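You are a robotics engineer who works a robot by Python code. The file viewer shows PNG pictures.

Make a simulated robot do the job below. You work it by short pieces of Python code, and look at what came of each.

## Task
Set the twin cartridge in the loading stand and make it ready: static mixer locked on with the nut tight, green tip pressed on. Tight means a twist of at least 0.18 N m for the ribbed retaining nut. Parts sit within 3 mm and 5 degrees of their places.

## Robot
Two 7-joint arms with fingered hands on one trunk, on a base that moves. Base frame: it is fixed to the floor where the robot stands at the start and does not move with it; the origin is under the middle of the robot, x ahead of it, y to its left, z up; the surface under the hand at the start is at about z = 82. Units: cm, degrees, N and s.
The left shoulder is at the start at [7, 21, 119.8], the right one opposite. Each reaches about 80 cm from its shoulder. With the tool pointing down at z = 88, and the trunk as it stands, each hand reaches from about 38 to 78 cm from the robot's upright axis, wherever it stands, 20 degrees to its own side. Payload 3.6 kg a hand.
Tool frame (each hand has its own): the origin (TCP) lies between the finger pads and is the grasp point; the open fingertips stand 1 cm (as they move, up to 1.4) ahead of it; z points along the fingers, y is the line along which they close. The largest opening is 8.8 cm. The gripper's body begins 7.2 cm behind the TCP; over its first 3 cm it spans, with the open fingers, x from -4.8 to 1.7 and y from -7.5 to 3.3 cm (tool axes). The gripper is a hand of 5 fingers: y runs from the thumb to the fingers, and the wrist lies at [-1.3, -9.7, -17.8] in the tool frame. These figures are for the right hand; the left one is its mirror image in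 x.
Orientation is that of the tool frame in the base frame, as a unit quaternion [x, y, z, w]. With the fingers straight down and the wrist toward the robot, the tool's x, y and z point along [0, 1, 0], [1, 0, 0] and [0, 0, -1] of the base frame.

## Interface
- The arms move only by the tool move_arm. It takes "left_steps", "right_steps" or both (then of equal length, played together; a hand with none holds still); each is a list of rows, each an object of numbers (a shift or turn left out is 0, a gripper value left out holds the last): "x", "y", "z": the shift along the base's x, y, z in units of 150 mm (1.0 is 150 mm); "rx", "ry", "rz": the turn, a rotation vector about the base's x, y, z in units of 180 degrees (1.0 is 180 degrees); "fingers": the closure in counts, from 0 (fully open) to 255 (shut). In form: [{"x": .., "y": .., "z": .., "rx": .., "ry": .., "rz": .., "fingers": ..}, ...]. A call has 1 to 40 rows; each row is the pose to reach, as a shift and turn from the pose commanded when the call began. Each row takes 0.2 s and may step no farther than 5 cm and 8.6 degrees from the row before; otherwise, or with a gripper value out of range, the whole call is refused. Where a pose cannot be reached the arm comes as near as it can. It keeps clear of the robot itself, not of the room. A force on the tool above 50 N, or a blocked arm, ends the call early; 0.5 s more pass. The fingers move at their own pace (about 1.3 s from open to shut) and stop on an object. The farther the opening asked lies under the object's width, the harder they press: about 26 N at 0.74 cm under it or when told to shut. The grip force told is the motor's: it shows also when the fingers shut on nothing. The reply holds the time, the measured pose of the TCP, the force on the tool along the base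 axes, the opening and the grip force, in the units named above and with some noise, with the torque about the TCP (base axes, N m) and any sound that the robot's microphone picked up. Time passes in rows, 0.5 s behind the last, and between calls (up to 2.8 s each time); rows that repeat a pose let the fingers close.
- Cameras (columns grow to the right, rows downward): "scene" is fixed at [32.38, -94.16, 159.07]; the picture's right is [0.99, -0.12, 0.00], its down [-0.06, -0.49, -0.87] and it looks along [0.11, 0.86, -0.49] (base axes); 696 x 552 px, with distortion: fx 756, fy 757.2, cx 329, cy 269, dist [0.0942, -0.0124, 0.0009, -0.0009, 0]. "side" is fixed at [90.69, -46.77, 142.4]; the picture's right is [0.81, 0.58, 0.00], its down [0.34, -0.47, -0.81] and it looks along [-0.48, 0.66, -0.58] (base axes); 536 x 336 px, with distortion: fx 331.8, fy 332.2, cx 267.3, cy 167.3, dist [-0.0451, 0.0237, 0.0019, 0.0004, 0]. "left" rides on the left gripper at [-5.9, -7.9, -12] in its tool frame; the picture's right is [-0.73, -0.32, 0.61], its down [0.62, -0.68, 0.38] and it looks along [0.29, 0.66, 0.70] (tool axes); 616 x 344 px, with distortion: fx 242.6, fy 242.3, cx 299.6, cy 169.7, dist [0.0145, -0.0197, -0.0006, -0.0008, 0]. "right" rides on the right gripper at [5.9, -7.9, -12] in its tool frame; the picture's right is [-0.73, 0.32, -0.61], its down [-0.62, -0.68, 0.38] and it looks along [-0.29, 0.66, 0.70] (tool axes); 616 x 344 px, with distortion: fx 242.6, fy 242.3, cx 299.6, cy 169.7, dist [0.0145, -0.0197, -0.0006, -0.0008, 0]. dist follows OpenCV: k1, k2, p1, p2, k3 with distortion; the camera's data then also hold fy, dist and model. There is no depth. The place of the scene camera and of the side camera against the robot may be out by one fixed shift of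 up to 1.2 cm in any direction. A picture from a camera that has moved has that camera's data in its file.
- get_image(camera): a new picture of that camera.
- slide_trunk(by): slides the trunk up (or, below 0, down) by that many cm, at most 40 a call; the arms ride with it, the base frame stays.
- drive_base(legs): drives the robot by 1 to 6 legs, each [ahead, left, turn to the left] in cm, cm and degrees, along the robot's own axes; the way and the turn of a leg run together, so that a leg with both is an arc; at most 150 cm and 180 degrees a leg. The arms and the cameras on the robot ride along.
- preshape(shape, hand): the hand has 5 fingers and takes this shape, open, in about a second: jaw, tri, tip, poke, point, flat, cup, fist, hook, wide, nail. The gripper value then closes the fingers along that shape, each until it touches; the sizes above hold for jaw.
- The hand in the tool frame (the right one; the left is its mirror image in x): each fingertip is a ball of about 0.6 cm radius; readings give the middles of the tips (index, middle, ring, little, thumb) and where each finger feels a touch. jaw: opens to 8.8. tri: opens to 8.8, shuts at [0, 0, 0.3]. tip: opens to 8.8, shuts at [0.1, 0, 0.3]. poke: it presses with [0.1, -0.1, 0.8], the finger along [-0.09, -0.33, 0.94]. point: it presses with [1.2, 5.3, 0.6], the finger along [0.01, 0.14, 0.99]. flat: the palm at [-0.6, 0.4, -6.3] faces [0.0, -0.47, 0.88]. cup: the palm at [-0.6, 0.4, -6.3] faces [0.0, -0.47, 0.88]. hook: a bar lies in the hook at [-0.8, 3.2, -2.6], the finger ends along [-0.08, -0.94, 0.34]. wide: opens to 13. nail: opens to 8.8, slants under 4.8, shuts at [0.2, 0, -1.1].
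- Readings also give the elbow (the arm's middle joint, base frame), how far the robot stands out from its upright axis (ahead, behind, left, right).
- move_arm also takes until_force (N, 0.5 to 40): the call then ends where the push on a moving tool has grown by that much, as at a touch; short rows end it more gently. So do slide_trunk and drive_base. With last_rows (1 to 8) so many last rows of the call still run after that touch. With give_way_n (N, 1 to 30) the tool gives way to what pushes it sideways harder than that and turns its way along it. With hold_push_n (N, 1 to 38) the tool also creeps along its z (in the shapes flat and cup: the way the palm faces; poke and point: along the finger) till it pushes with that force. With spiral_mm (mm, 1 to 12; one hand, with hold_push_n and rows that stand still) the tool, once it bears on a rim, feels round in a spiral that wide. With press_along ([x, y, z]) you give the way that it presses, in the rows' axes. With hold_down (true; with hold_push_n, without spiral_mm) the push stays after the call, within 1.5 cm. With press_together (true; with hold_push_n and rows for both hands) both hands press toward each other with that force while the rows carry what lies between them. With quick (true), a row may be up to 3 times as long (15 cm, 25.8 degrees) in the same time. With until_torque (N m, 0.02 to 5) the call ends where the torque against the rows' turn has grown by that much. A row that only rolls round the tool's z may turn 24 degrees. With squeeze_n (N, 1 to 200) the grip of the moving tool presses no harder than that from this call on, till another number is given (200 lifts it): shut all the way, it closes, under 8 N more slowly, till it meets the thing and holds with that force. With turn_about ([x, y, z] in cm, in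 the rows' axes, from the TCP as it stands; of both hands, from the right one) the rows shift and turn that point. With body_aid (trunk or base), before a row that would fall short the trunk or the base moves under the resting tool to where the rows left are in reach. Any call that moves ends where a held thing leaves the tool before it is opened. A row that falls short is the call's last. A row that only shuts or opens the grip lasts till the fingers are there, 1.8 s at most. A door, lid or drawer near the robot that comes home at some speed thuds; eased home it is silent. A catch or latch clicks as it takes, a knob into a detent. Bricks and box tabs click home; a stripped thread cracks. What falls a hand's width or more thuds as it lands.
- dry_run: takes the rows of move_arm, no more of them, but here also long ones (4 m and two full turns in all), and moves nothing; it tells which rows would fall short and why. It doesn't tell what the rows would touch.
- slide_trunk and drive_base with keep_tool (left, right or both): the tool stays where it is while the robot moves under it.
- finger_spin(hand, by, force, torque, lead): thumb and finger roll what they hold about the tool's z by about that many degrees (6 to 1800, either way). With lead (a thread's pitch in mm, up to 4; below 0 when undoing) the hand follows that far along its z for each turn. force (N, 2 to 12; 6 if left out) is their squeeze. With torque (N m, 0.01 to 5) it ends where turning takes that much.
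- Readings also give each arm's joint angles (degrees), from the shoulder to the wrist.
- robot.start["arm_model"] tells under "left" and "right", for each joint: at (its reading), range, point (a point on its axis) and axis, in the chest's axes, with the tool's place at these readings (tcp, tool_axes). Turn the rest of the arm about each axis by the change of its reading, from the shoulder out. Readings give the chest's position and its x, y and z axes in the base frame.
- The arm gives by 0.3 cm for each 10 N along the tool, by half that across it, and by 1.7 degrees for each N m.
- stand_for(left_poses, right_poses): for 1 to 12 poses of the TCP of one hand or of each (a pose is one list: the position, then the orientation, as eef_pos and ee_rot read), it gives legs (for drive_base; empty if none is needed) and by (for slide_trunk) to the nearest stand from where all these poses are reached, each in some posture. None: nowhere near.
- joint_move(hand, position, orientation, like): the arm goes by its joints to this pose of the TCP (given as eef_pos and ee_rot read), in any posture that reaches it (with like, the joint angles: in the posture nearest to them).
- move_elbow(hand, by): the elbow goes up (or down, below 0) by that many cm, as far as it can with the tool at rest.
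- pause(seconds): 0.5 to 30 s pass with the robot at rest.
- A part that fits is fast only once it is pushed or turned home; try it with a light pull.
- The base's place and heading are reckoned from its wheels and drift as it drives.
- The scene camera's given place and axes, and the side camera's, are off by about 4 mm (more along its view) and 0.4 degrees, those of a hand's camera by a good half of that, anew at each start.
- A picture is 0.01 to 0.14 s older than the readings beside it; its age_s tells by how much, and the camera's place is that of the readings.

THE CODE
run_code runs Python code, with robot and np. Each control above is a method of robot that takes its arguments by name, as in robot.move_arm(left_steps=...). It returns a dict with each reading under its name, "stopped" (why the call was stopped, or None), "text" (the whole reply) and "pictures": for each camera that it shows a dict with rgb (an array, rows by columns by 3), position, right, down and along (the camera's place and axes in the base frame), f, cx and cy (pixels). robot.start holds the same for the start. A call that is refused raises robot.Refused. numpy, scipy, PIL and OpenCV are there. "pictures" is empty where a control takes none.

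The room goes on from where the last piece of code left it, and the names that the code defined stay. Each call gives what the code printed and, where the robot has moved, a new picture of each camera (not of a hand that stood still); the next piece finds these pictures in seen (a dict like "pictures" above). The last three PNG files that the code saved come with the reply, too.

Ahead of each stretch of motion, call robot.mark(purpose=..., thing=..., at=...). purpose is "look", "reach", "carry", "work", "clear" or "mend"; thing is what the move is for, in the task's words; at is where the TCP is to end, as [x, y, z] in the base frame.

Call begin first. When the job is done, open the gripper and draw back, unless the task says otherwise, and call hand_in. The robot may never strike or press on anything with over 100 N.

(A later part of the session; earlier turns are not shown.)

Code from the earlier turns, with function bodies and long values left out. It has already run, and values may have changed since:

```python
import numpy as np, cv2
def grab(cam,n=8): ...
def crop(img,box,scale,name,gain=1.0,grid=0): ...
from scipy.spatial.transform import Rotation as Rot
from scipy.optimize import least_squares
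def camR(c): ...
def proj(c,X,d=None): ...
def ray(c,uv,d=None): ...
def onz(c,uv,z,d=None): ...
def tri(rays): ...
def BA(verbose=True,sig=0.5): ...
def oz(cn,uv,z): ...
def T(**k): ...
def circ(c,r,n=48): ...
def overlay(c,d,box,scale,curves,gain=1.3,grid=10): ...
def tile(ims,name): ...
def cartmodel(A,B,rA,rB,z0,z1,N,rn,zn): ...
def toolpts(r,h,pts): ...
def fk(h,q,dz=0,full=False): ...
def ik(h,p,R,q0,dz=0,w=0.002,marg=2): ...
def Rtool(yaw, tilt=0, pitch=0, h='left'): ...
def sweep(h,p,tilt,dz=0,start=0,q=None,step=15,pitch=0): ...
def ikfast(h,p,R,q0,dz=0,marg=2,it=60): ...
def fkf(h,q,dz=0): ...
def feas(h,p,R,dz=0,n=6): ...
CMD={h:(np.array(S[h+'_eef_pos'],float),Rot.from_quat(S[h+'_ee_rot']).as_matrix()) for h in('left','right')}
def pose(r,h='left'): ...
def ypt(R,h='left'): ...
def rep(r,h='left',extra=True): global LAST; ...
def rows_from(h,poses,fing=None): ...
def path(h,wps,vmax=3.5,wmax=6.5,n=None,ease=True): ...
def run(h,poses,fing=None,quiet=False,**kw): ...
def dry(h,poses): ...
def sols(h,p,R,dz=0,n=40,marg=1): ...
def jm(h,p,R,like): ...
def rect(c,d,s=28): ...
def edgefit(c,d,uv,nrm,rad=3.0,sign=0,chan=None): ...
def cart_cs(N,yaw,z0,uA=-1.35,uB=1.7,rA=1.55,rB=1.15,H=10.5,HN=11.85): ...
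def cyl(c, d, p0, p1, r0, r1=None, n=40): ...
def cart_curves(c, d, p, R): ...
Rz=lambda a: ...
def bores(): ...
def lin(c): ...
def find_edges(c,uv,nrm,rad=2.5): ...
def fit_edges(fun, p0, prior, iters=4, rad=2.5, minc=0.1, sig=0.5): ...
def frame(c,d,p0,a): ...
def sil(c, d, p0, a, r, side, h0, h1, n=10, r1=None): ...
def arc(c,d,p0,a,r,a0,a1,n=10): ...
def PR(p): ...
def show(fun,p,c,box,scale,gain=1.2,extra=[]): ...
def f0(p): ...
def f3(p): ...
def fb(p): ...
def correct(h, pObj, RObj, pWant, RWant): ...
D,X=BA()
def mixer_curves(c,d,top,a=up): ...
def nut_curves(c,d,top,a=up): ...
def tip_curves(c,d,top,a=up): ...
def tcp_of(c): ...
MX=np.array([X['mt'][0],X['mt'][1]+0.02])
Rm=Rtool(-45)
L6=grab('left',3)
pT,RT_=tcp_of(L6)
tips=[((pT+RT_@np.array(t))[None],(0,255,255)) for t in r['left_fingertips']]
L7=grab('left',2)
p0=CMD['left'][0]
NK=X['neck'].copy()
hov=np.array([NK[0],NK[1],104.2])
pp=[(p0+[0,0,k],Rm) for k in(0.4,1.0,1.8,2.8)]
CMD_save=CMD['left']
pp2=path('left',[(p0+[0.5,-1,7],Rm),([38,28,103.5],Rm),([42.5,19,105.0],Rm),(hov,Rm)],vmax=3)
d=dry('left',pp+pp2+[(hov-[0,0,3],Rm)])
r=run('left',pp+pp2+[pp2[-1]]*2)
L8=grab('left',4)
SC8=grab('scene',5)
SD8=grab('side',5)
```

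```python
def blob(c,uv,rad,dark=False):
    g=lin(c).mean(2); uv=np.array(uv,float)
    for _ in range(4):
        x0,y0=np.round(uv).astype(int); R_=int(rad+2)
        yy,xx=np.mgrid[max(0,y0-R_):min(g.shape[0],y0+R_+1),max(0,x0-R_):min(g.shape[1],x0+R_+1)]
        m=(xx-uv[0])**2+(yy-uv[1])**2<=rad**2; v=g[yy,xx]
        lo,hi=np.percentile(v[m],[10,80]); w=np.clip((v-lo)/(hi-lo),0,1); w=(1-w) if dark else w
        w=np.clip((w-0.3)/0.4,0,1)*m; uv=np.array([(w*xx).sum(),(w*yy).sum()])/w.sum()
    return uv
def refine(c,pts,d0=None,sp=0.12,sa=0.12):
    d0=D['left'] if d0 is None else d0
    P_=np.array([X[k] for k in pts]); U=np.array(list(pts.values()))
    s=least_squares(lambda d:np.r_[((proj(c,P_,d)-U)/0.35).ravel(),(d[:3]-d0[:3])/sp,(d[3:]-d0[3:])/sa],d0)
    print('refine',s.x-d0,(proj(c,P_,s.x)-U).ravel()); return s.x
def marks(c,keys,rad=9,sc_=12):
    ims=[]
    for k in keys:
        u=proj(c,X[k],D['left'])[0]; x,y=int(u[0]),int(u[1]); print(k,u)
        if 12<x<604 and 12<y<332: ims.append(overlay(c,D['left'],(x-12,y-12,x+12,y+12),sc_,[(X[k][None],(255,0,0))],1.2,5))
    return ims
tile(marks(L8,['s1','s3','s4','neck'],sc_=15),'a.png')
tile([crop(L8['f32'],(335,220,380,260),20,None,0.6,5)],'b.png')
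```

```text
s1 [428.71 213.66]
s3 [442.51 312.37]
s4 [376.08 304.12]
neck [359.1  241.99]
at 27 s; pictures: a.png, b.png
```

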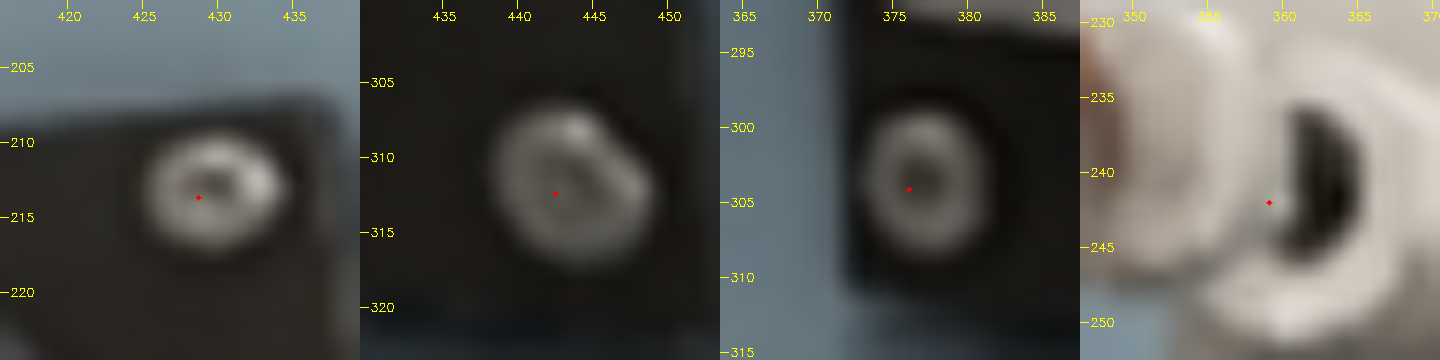

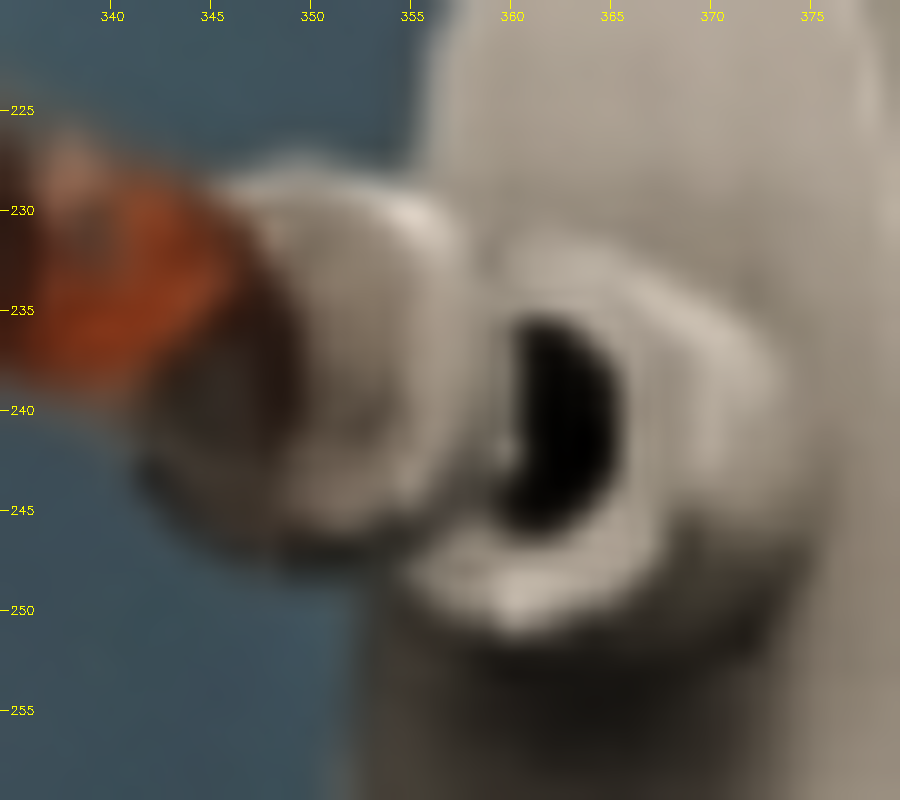

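```python
d8=refine(L8,dict(s1=(429.7,213),s3=(443.6,311.7),s4=(377.1,303.6),neck=(360.6,240.9)))
def axis(p): return Rot.from_rotvec(np.radians([p[3],p[4],0])).as_matrix()[:,2]
def fm(p):
    o=p[:3];a=axis(p); rt_,rf,rs,ls=p[5:9]; out=[]   # o: underside of the flange
    c,d=SC8,D['scene']; out+=[sil(c,d,o,a,rt_,s,1.0,4.8,14) for s in(1,-1)]+[sil(c,d,o,a,rf,s,0.1,0.3,3) for s in(1,-1)]+[sil(c,d,o,a,rs,s,-ls+0.1,-0.45,3) for s in(1,-1)]+[arc(c,d,o-ls*a,a,rs,-50,50,5)]
    c,d=SD8,D['side']; out+=[sil(c,d,o,a,rf,s,0.1,0.3,3) for s in(1,-1)]+[arc(c,d,o-ls*a,a,rs,-60,60,4)]
    c,d=L8,d8; out+=[arc(c,d,o+0.35*a,a,rf,-140,-90,6),arc(c,d,o+0.35*a,a,rf,90,130,6),arc(c,d,o,a,rf,-85,-45,5),arc(c,d,o-ls*a,a,rs,-30,30,5),sil(c,d,o,a,rt_,1,6.8,8.0,6),arc(c,d,o+8.4*a,a,rt_,80,130,4)]
    return out
o0=tri([ray(SC8,(314.55,255.8),D['scene']),ray(SD8,(258.8,134.5),D['side']),ray(L8,(351.3,238.2),d8)]); print(o0)
pm,sd,per=fit_edges(fm,[*o0,0,2.5,0.52,0.75,0.38,0.9],np.array([.3,.3,.15,4,4,.05,.05,.05,.2]),rad=1.6); print(pm,sd,per)
print('neck',X['neck'],tri([ray(SC8,(317,268.7),D['scene']),ray(SD8,(259.7,142.0),D['side']),ray(L8,(360.6,240.9),d8)]))
a=axis(pm); print('stub end',pm[:3]-pm[8]*a,'at grip',pm[:3]+5.8*a, tcp_of(L8)[0])
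tile([show(fm,pm,L8,(265,185,380,260),8),show(fm,pm,SC8,(300,220,330,280),12),show(fm,pm,SD8,(250,110,272,150),16)],'a.png')
```

```text
refine [-0.11  0.08  0.01  0.    0.03  0.01] [ 0.04  0.01  0.08 -0.05 -0.02 -0.11 -0.16  0.18]
[43.81 15.52 97.96]
[43.81 15.61 97.97  1.74  3.51  0.47  0.79  0.39  0.71] [0.02 0.01 0.05 0.19 0.39 0.02 0.01 0.03 0.07] [np.float64(0.09), np.float64(0.11), np.float64(0.33), np.float64(-0.28), np.float64(-0.24), np.float64(0.05), np.float64(-0.2), np.float64(-0.8), np.float64(-0.15), np.float64(-0.39), np.float64(0.49), np.float64(-0.09), np.float64(-0.33), np.float64(0.42), np.float64(0.33), np.float64(-0.49)]
neck [44.2  15.48 95.58] [44.14 15.4  95.64]
stub end [43.77 15.63 97.26] at grip [ 44.17  15.43 103.75] [ 43.93  15.2  104.16]
at 27 s; pictures: a.png
```

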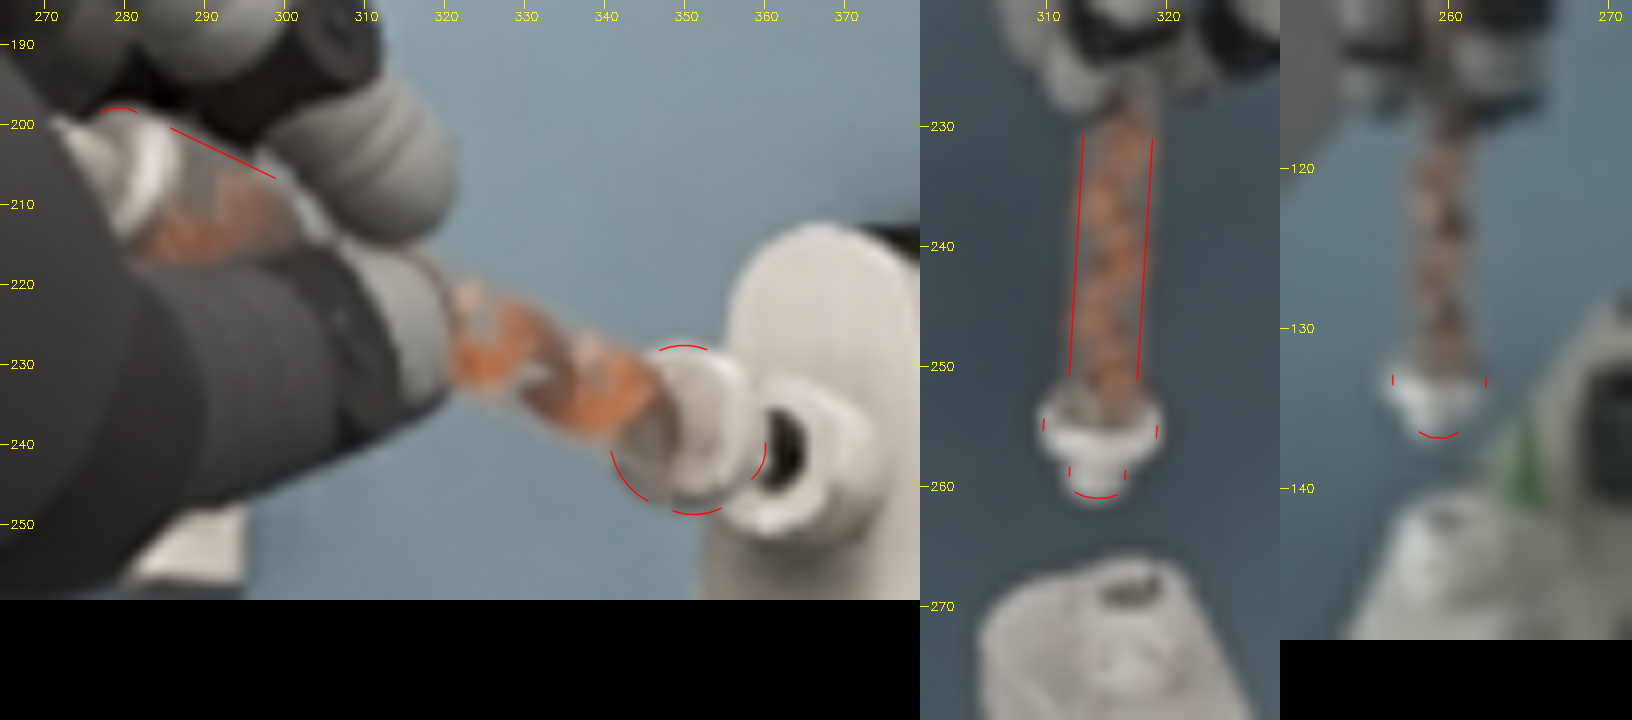

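```python
Rm_obj=Rot.from_rotvec(np.radians([pm[3],pm[4],0])).as_matrix(); se=pm[:3]-pm[8]*a
NK=np.array([44.19,15.46,95.6])
p1,R1=correct('left',se,Rm_obj,NK+[0,0,0.35],np.eye(3)); print(p1,ypt(R1))
pp=path('left',[(p1,R1)],n=3)
r=run('left',pp+[pp[-1]])
L9=grab('left',4); SC9=grab('scene',5); SD9=grab('side',5)
tile([crop(L9['f32'],(325,210,380,260),16,None,0.7,5)]+marks(L9,['s1','s3','s4'],sc_=10),'a.png')
tile([crop(SC9['f32'],(300,220,335,285),15,None,0.9,5),crop(SD9['f32'],(245,110,275,160),19,None,0.9,5)],'b.png')
```

```text
[ 44.19  15.52 102.91] [-45.04  -1.25   3.71]
t 28.4 stop: None | pos [ 44.04  15.55 103.06] ypt [-45.12  -1.19   3.72] F [-0.2, -0.7, -0.3] T [0.01, -0.02, 0.03] w 0.3 gf 8.0
   tips [[-0.7, 0.22, 0.31], [0.95, 0.77, 0.31], [2.08, -0.43, -5.56], [3.11, -0.42, -5.96], [0.02, -0.85, 0.23]] q [71.8, 66.9, -68.5, 131.3, 73.2, -59.8, 20.5] chest z 119.72
    left_touch [[-0.15, 0.1, 0.26], [0.71, 0.48, 0.33], None, None, [0.07, -0.45, 0.2]]
    left joints allow a turn about the tool's z of [120.0, -160.0]
s1 [439.94 217.31]
s3 [455.36 324.36]
s4 [383.18 313.76]
at 28 s; pictures: scene, left, side, a.png, b.png
```

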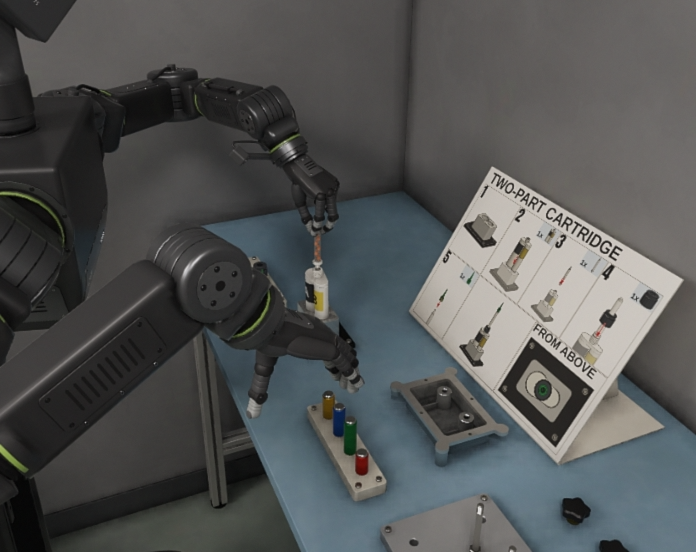

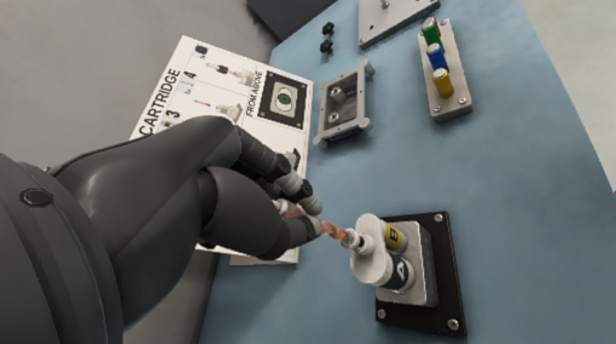

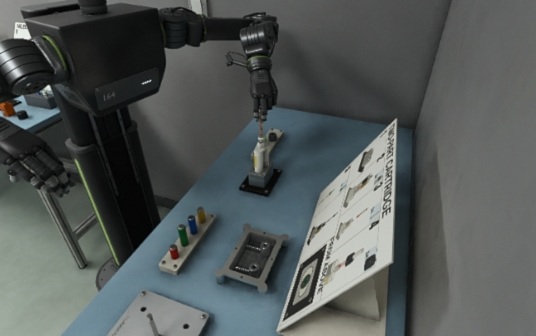

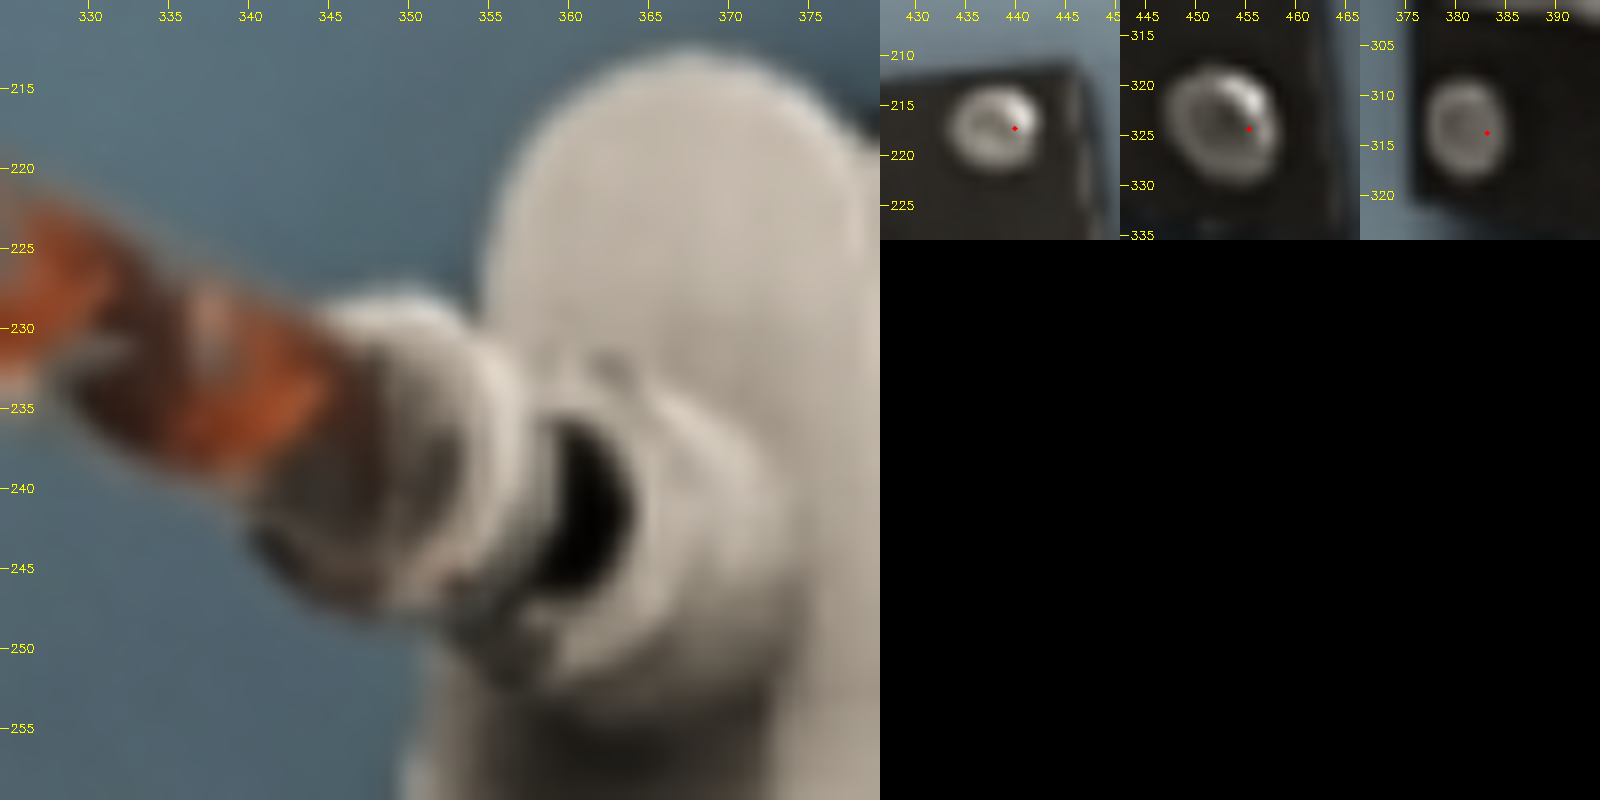

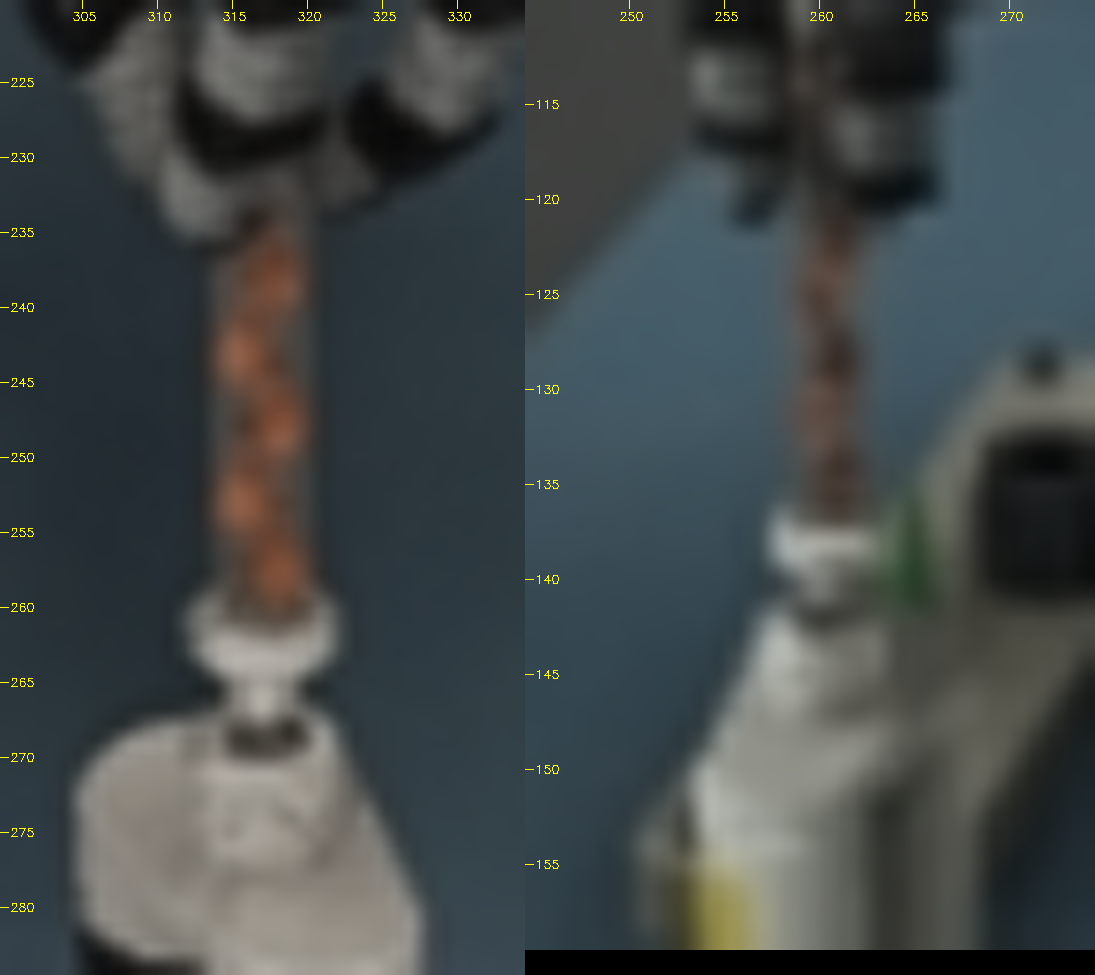

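```python
p1,R1=CMD['left']
r=run('left',[(p1-[0,0,k],R1) for k in np.arange(0.2,1.81,0.2)],until_force=5)
L10=grab('left',3); SC10=grab('scene',4); SD10=grab('side',4)
tile([crop(L10['f32'],(325,210,380,260),12,None,0.7,5),crop(SC10['f32'],(300,220,335,285),13,None,0.9,5),crop(SD10['f32'],(245,110,275,160),16,None,0.9,5)],'b.png')
```

```text
t 30.7 stop: stopped in row 9 (left hand): the force on the tool changed by as much as was asked; the commanded pose now lies on the row's line, as far along as the tool got | pos [ 44.14  15.45 101.84] ypt [-45.12  -1.15   3.82] F [-0.2, 0.1, 2.0] T [0.02, 0.0, 0.02] w 0.17 gf 11.8
   tips [[-0.75, 0.1, 0.27], [0.58, 0.92, 0.38], [2.08, -0.43, -5.56], [3.11, -0.42, -5.96], [0.2, -0.75, 0.25]] q [70.1, 66.9, -69.2, 131.3, 71.2, -58.5, 20.6] chest z 119.71
    left_touch [[-0.35, 0.11, 0.17], [0.53, 0.64, 0.4], None, None, [0.23, -0.33, 0.29]]
    left joints allow a turn about the tool's z of [130.0, -160.0]
    stopped in row 9 (left hand) the force on the tool changed by as much as was asked; the commanded pose now lies on the row's line, as far along as the tool got
at 31 s; pictures: scene, left, side, b.png
```

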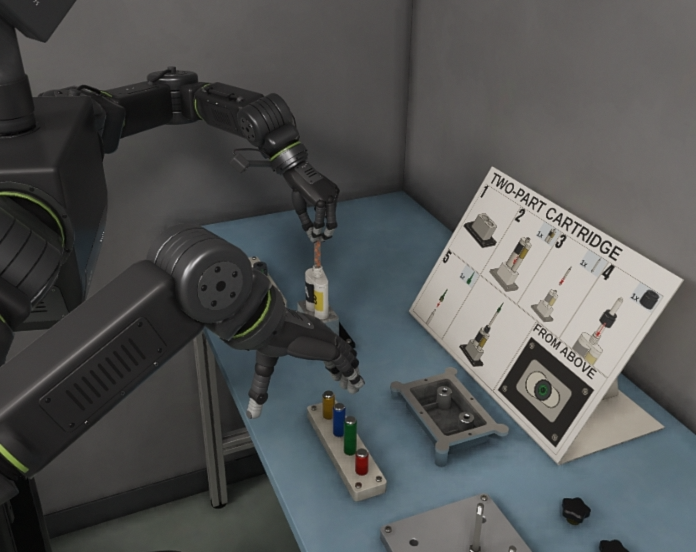

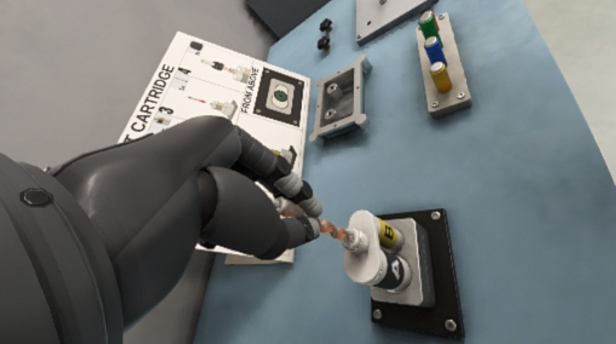

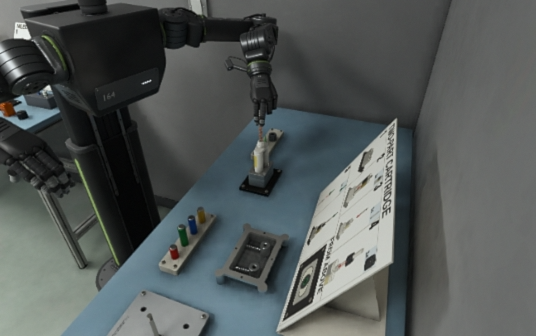

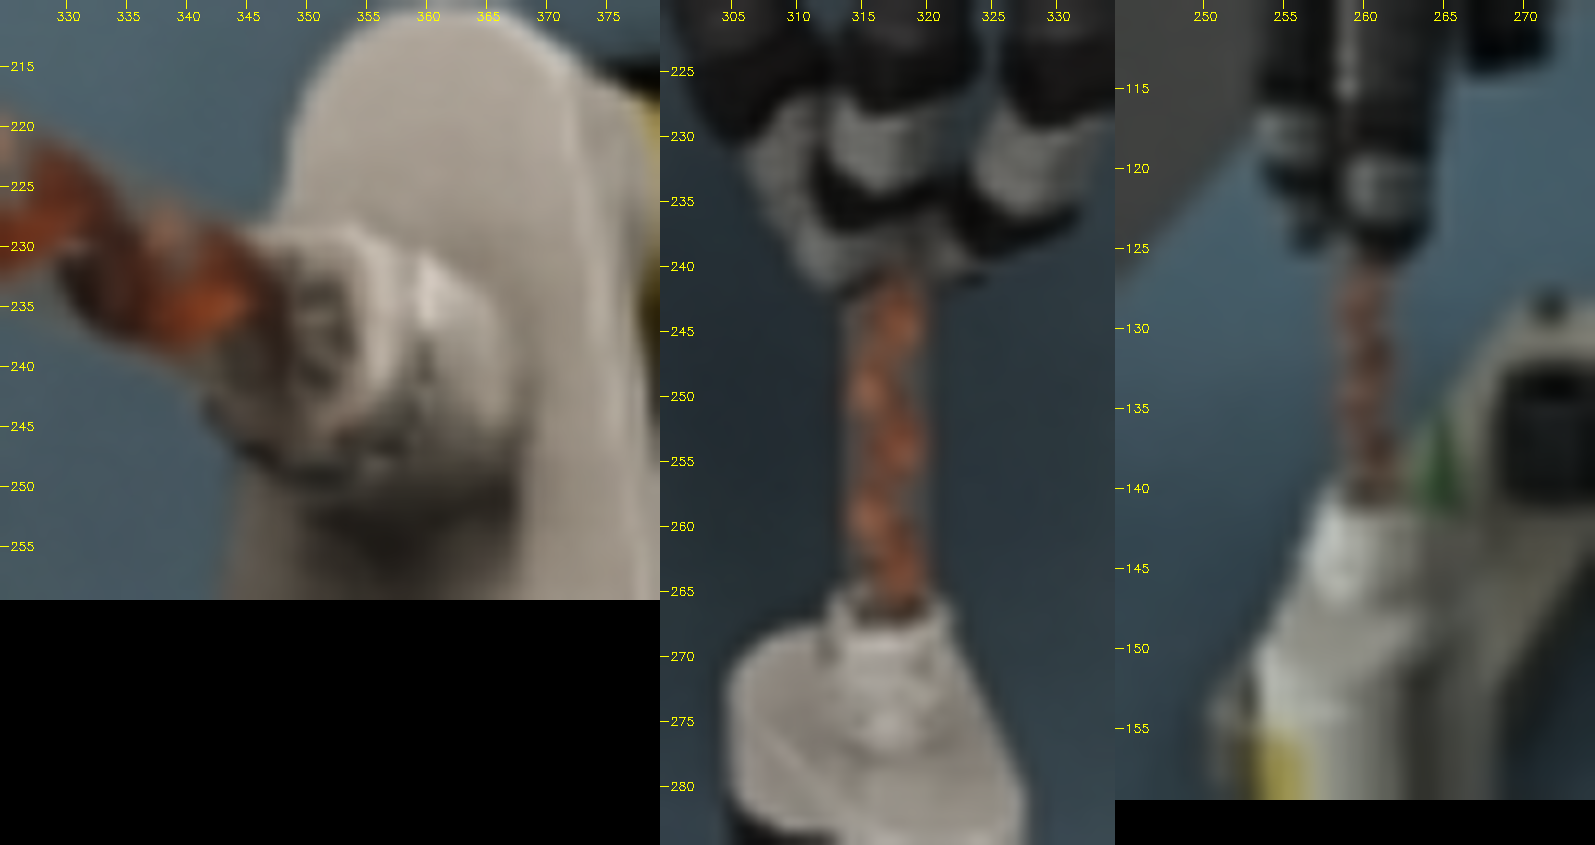

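```python
qn=np.array(r['left_joint angles'])
def yawscan(p,tl,dz,q0,y0=-45,pitch=0):
    out={}
    q,e=ikfast('left',np.array(p),Rtool(y0,tl,pitch),q0,dz,3)
    if e>0.1: return out
    for sgn in(1,-1):
        qq=q.copy()
        for k in range(0,40):
            y=y0+sgn*5*k; q2,e=ikfast('left',np.array(p),Rtool(y,tl,pitch),qq,dz,3)
            if e>0.1 or np.abs(q2-qq).max()>30: break
            qq=q2; out[y]=q2
    return dict(sorted(out.items()))
for dz in(0,6,12):
    for z in(95.6,107):
        o=yawscan([44.2,15.46,z],28,dz,qn); ks=list(o)
        print(dz,z,ks[0],ks[-1],o[ks[0]].round(0),o[ks[-1]].round(0))
```

```text
0 95.6 -110 40 [ 105.   30. -134.   78.  157.  -78.  -81.] [ 108.   47. -132.  141.   29.  -78.  158.]
0 107 -95 15 [ 118.   39. -129.   87.  160.  -78.  -62.] [ 75.  68. -69. 141.  56. -73.  99.]
6 95.6 -115 30 [  96.   26. -133.   71.  154.  -78.  -87.] [ 37.  58. -67. 135.  12. -76. 115.]
6 107 -100 15 [ 106.   39. -123.   84.  152.  -78.  -65.] [ 64.  68. -70. 141.  42. -68. 101.]
12 95.6 -120 75 [  89.   19. -138.   61.  156.  -78.  -97.] [-11. -18. -14. 119. -53. -78.  85.]
12 107 -110 40 [ 103.   30. -132.   78.  156.  -78.  -80.] [ 107.   47. -132.  140.   28.  -78.  159.]
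at 31 s; pictures: none, as the robot has not moved
```

```python
p0,R0c=CMD['left']
TL_=28; yawN=-35; Rn=Rtool(yawN,TL_); GP=np.array([0.02,0.03,0.3])
NUT=X['nut'].copy(); gN=NUT-[0,0,0.9]; tN=gN-Rn@GP
preN=tN+[0,0,3.5]
pp=path('left',[(p0+[0,0,3],R0c),(p0+[0,0.8,5.6],Rtool(-45,3)),([41,24,104.5],Rtool(-41,13)),([36,32.8,95],Rtool(-36,25)),(preN,Rn)],vmax=3.2)
d=dry('left',pp+[(tN,Rn)])
if 'short' not in d['text']:
    robot.mark(purpose='clear',thing='static mixer',at=[float(v) for v in p0+[0,0,5]])
    r=run('left',[CMD['left']],fing=[150],quiet=True)
    robot.mark(purpose='reach',thing='retaining nut',at=[float(v) for v in tN])
    n=len(pp); r=run('left',pp+[pp[-1]],fing=[150]*4+list(np.linspace(148,125,n-3)))
    L11=grab('left',4); SC11=grab('scene',5); SD11=grab('side',5)
    d=D['left']; u=proj(L11,NUT,d)[0]; x,y=int(u[0]),int(u[1])
    tile([overlay(L11,d,(x-70,y-100,x+70,min(344,y+60)),6,nut_curves(L11,d,X['nut'])+tip_curves(L11,d,X['gt'])+[(X[k][None],(255,255,0)) for k in('t1','t2','t3','t4')],1.3)],'a.png')
    tile([crop(SC11['f32'],(300,205,335,285),13,None,0.9,5),crop(SD11['f32'],(245,100,275,160),17,None,0.9,5)],'b.png')
```

```text
every row is in reach
left fingertips at the last pose, as now bent (base frame): [[34.6, 34.2, 85.8], [35.8, 34.6, 85.0], [37.1, 38.7, 89.6], [37.7, 39.5, 89.5], [34.3, 35.3, 85.4]]
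t 32.6 stop: None | pos [ 43.94  15.37 101.75] ypt [-45.12  -1.15   3.82] F [0.3, 0.5, -0.1] T [0.02, 0.04, 0.02] w 3.61 gf 0.0
t 36.0 stop: None | pos [34.84 34.78 89.14] ypt [-35.07  27.95  -0.18] F [0.1, 0.7, 1.4] T [0.0, 0.02, -0.03] w 4.42 gf 0.1
   tips [[-0.7, 2.81, 0.32], [0.75, 2.81, 0.34], [2.14, -0.51, -4.71], [3.11, -0.56, -5.13], [0.03, -2.9, 0.2]] q [51.0, 94.4, -82.7, 107.6, 137.9, -42.1, -47.3] chest z 119.66
    left joints allow a turn about the tool's z of [50.0, -90.0]
at 36 s; pictures: scene, left, side, a.png, b.png
```

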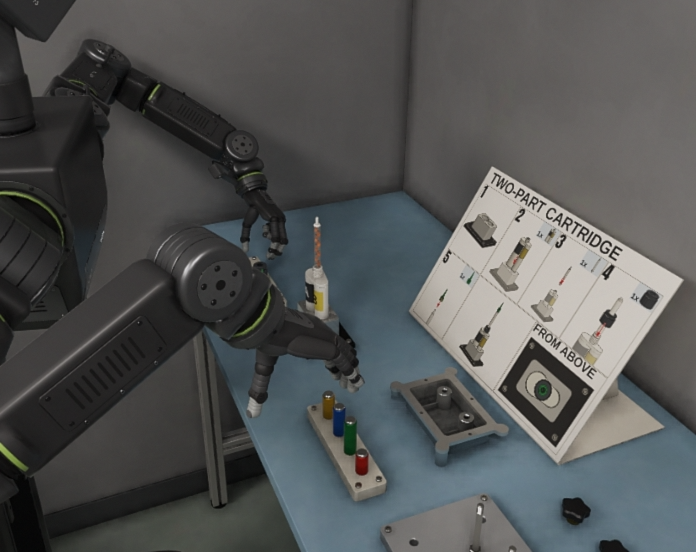

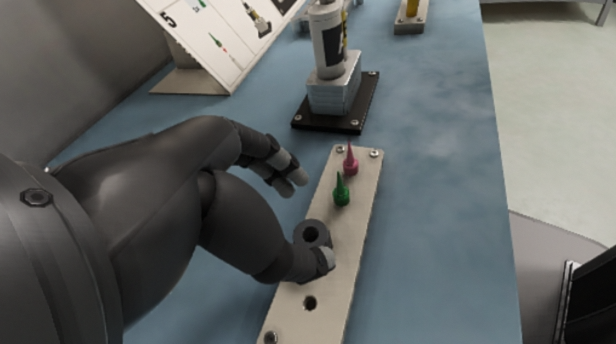

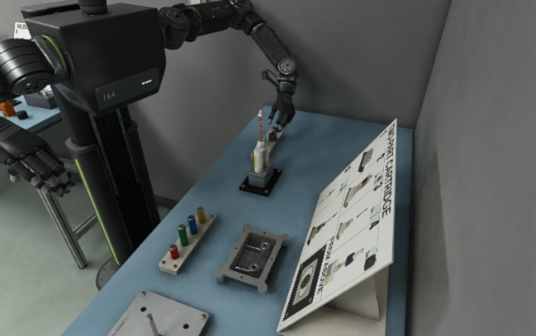

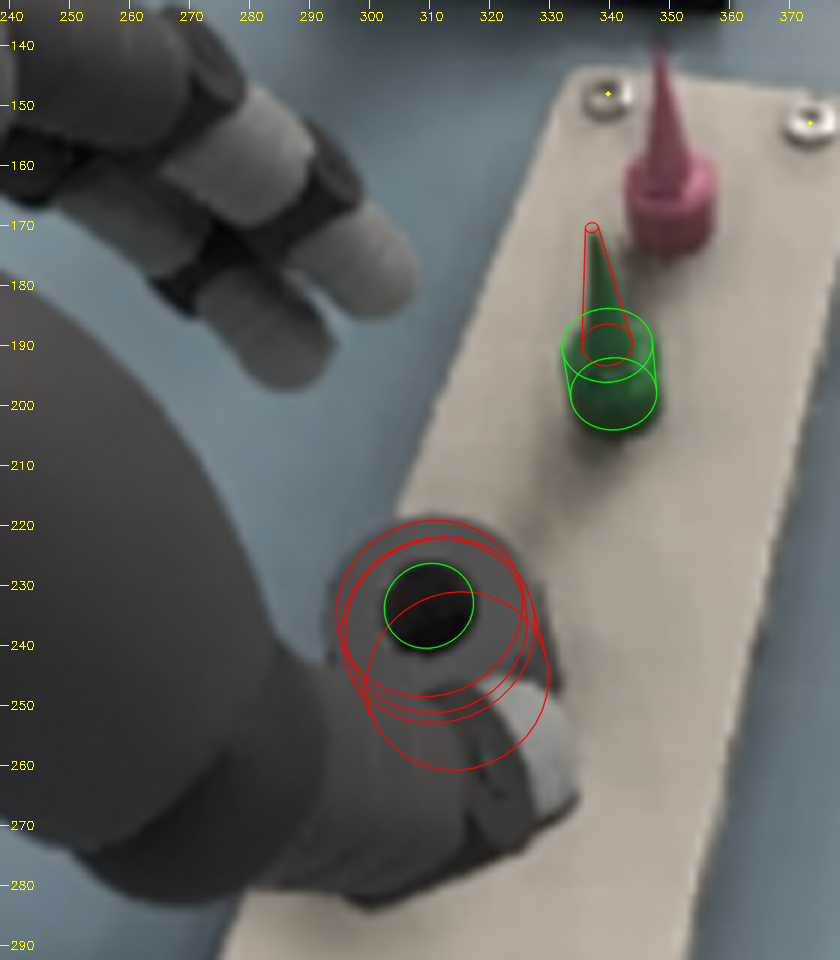

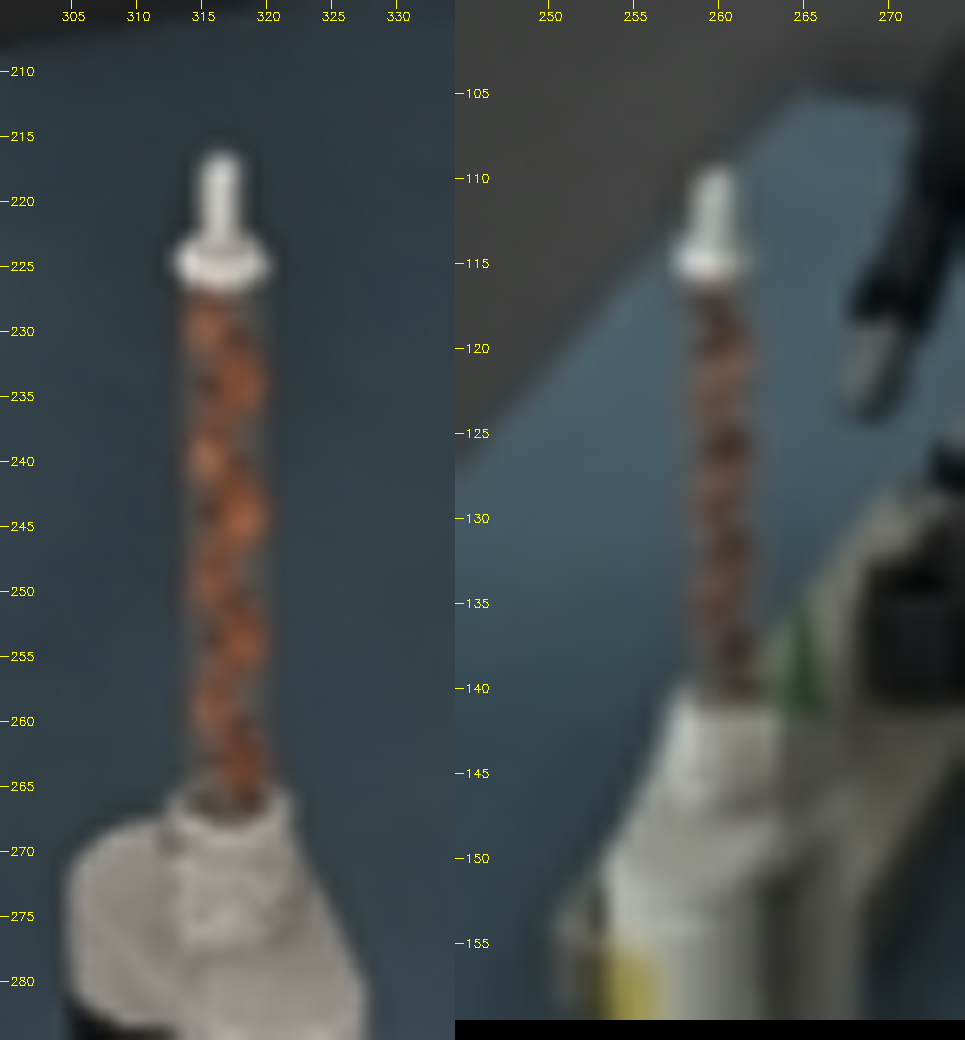

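```python
print(CMD['left'][0],tcp_of(L11)[0])
MTOP=tri([ray(SC11,(316.45,217.2),D['scene']),ray(SD11,(259.8,110.0),D['side'])]); MSH=tri([ray(SC11,(316.55,224.7),D['scene']),ray(SD11,(259.7,114.8),D['side'])]); print(MTOP,MSH,tri([ray(SC11,(317.1,268.7),D['scene']),ray(SD11,(260.3,142),D['side'])]))
pp=path('left',[(tN+[0.04,0,0.08],Rn)],vmax=1.4); n=len(pp)
r=run('left',pp+[pp[-1]]*2,fing=[125]*(n-1)+[135,255,255],squeeze_n=12)
L12=grab('left',4); SD12=grab('side',3)
tile([overlay(L12,D['left'],(250,150,370,270),8,nut_curves(L12,D['left'],X['nut']),1.6),overlay(SD12,D['side'],(255,115,295,155),16,nut_curves(SD12,D['side'],X['nut']),1.5,5)],'a.png')
```

```text
[34.96 34.75 89.29] [34.81 34.63 89.18]
[ 44.21  15.4  105.24] [ 44.2   15.34 103.91] [44.22 15.41 95.65]
t 38.8 stop: None | pos [34.95 34.7  85.69] ypt [-35.05  27.85  -0.13] F [-0.3, -0.6, 1.3] T [-0.03, -0.02, 0.0] w 2.15 gf 8.8
   tips [[-0.69, 1.34, 0.3], [0.69, 1.65, 0.35], [2.09, -0.61, -4.83], [3.04, -0.63, -5.41], [0.03, -1.8, 0.09]] q [48.6, 90.9, -85.1, 103.9, 140.4, -39.3, -52.7] chest z 119.66
    left_mean force [0.02, 0.13, 0.58]
    left_touch [[-0.49, 1.04, 0.3], [0.59, 1.19, 0.34], None, None, [-0.01, -1.41, 0.17]]
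    right_mean force [0.02, 0.12, 0.02]
    left joints allow a turn about the tool's z of [60.0, -20.0]
at 39 s; pictures: scene, left, side, a.png
```

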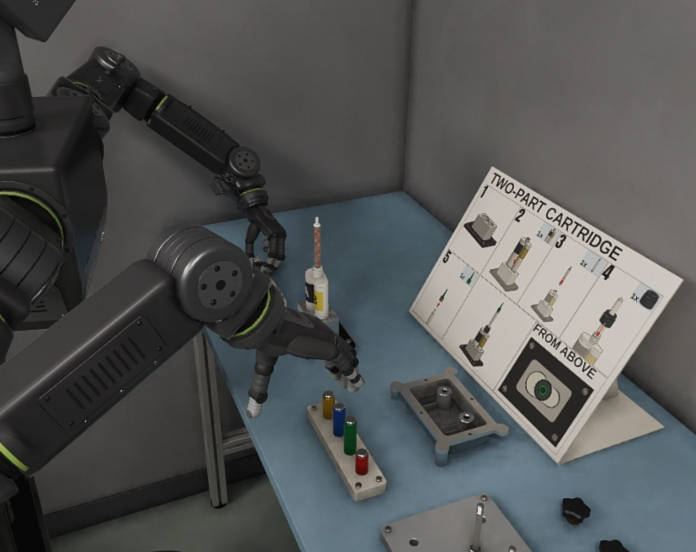

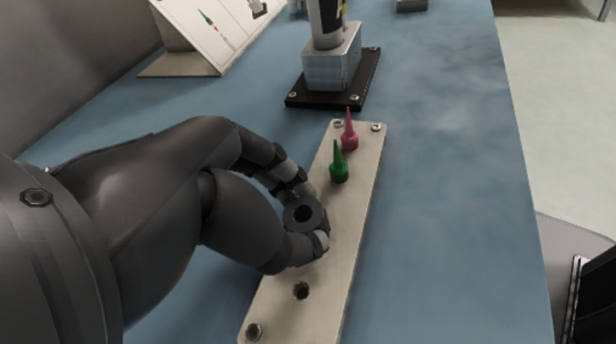

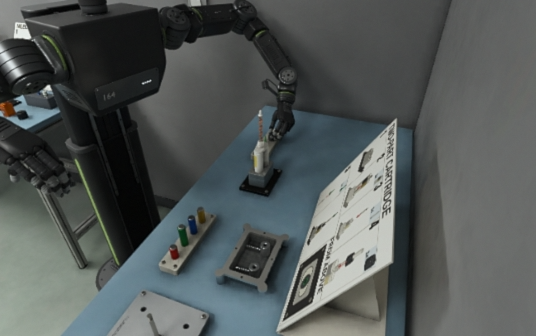

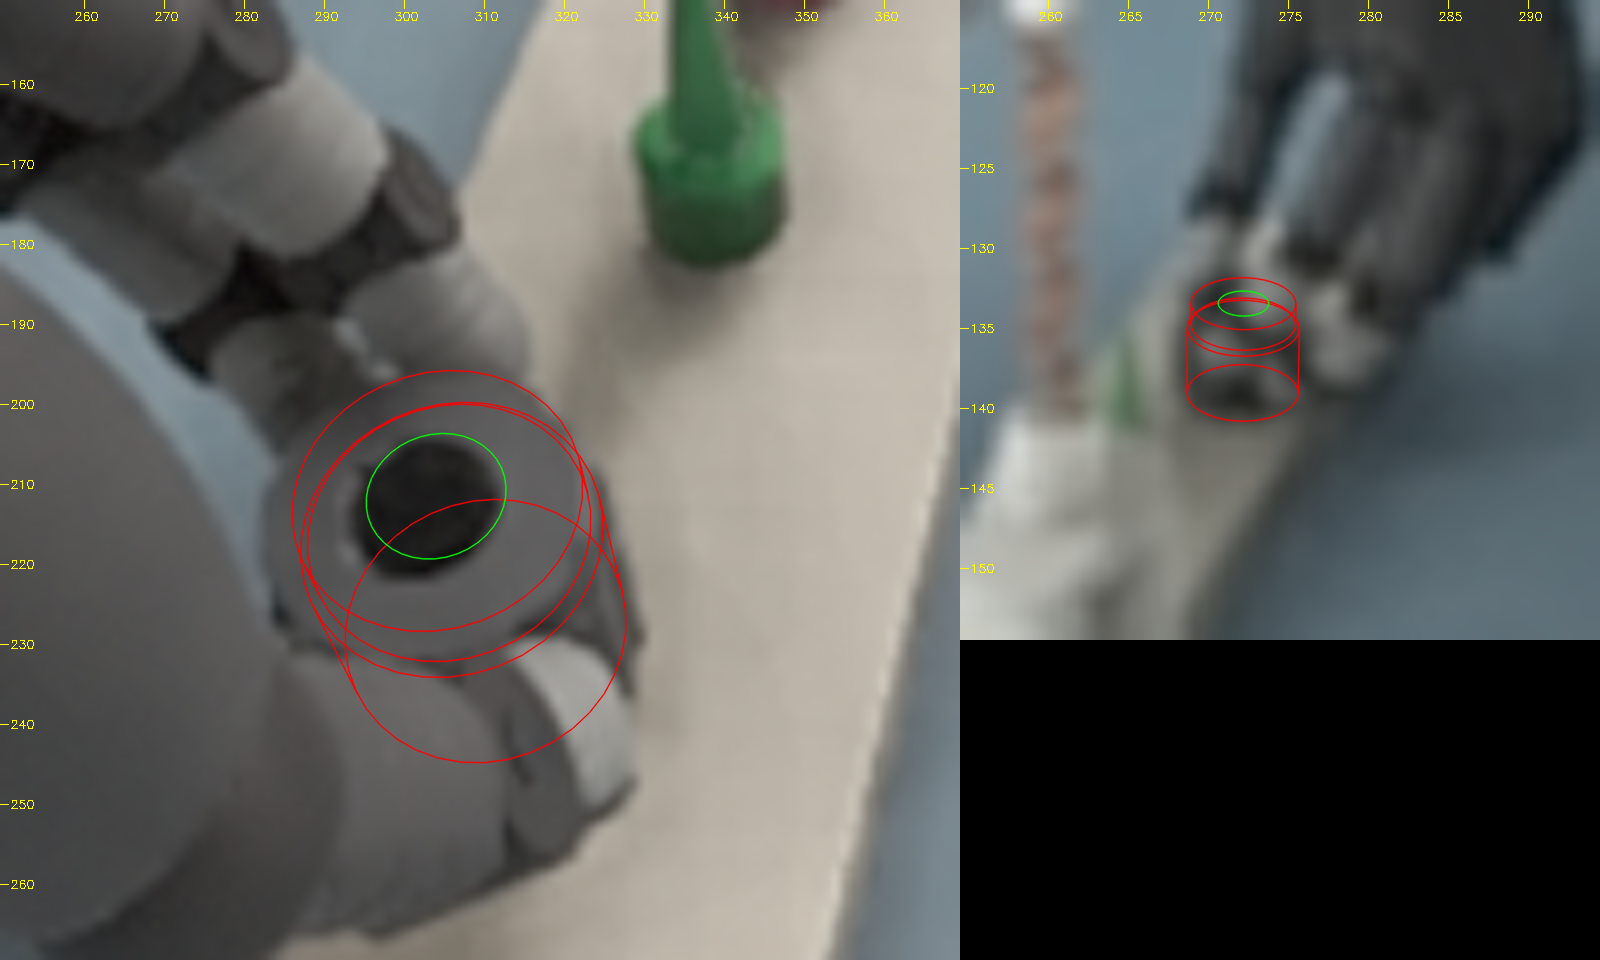

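```python
p0=CMD['left'][0]
hov=np.array([MTOP[0],MTOP[1],107.9])+(p0-NUT)*[1,1,0]
pp=[(p0+[0,0,k],Rn) for k in(0.4,1.2,2.4)]
CMD_save=CMD['left']; CMD['left']=pp[-1]
pp2=path('left',[(p0+[0.3,-0.5,8],Rn),([38.5,27,105],Rn),([42,20,108.6],Rn),(hov,Rn)],vmax=3.2); CMD['left']=CMD_save
d=dry('left',pp+pp2+[(hov-[0,0,k],Rn) for k in(3,6,9,12)])
if 'short' not in d['text']:
    robot.mark(purpose='carry',thing='retaining nut',at=[float(hov[0]),float(hov[1]),96.8])
    r=run('left',pp+pp2+[pp2[-1]]*2)
    L13=grab('left',4); SC13=grab('scene',5); SD13=grab('side',5)
    tile([crop(L13['f32'],(260,170,400,344),6,None,1.5,10)],'a.png')
    tile([crop(SC13['f32'],(295,180,340,240),16,None,1.6,5),crop(SD13['f32'],(245,85,275,125),24,None,1.6,5)],'b.png')
```

```text
every row is in reach
left fingertips at the last pose, as now bent (base frame): [[44.9, 14.2, 95.9], [45.8, 15.0, 95.2], [46.2, 19.3, 99.2], [46.7, 20.2, 99.2], [42.7, 16.5, 95.6]]
t 42.7 stop: None | pos [ 44.11  15.47 107.89] ypt [-35.05  27.85  -0.13] F [0.4, -0.4, -0.5] T [0.0, 0.03, 0.0] w 1.96 gf 9.5
   tips [[-0.67, 1.26, 0.3], [0.78, 1.49, 0.31], [2.11, -0.45, -5.5], [3.13, -0.54, -5.91], [0.03, -1.8, 0.09]] q [70.9, 67.5, -61.3, 118.7, 103.0, -60.2, 21.5] chest z 119.83
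    left_mean force [0.58, -0.33, 0.27]
    left_touch [[-0.51, 0.87, 0.32], [0.68, 1.18, 0.38], None, None, [0.11, -1.38, 0.33]]
    right_mean force [0.17, 0.01, -0.12]
    left joints allow a turn about the tool's z of [70.0, -120.0]
at 43 s; pictures: scene, left, side, a.png, b.png
```

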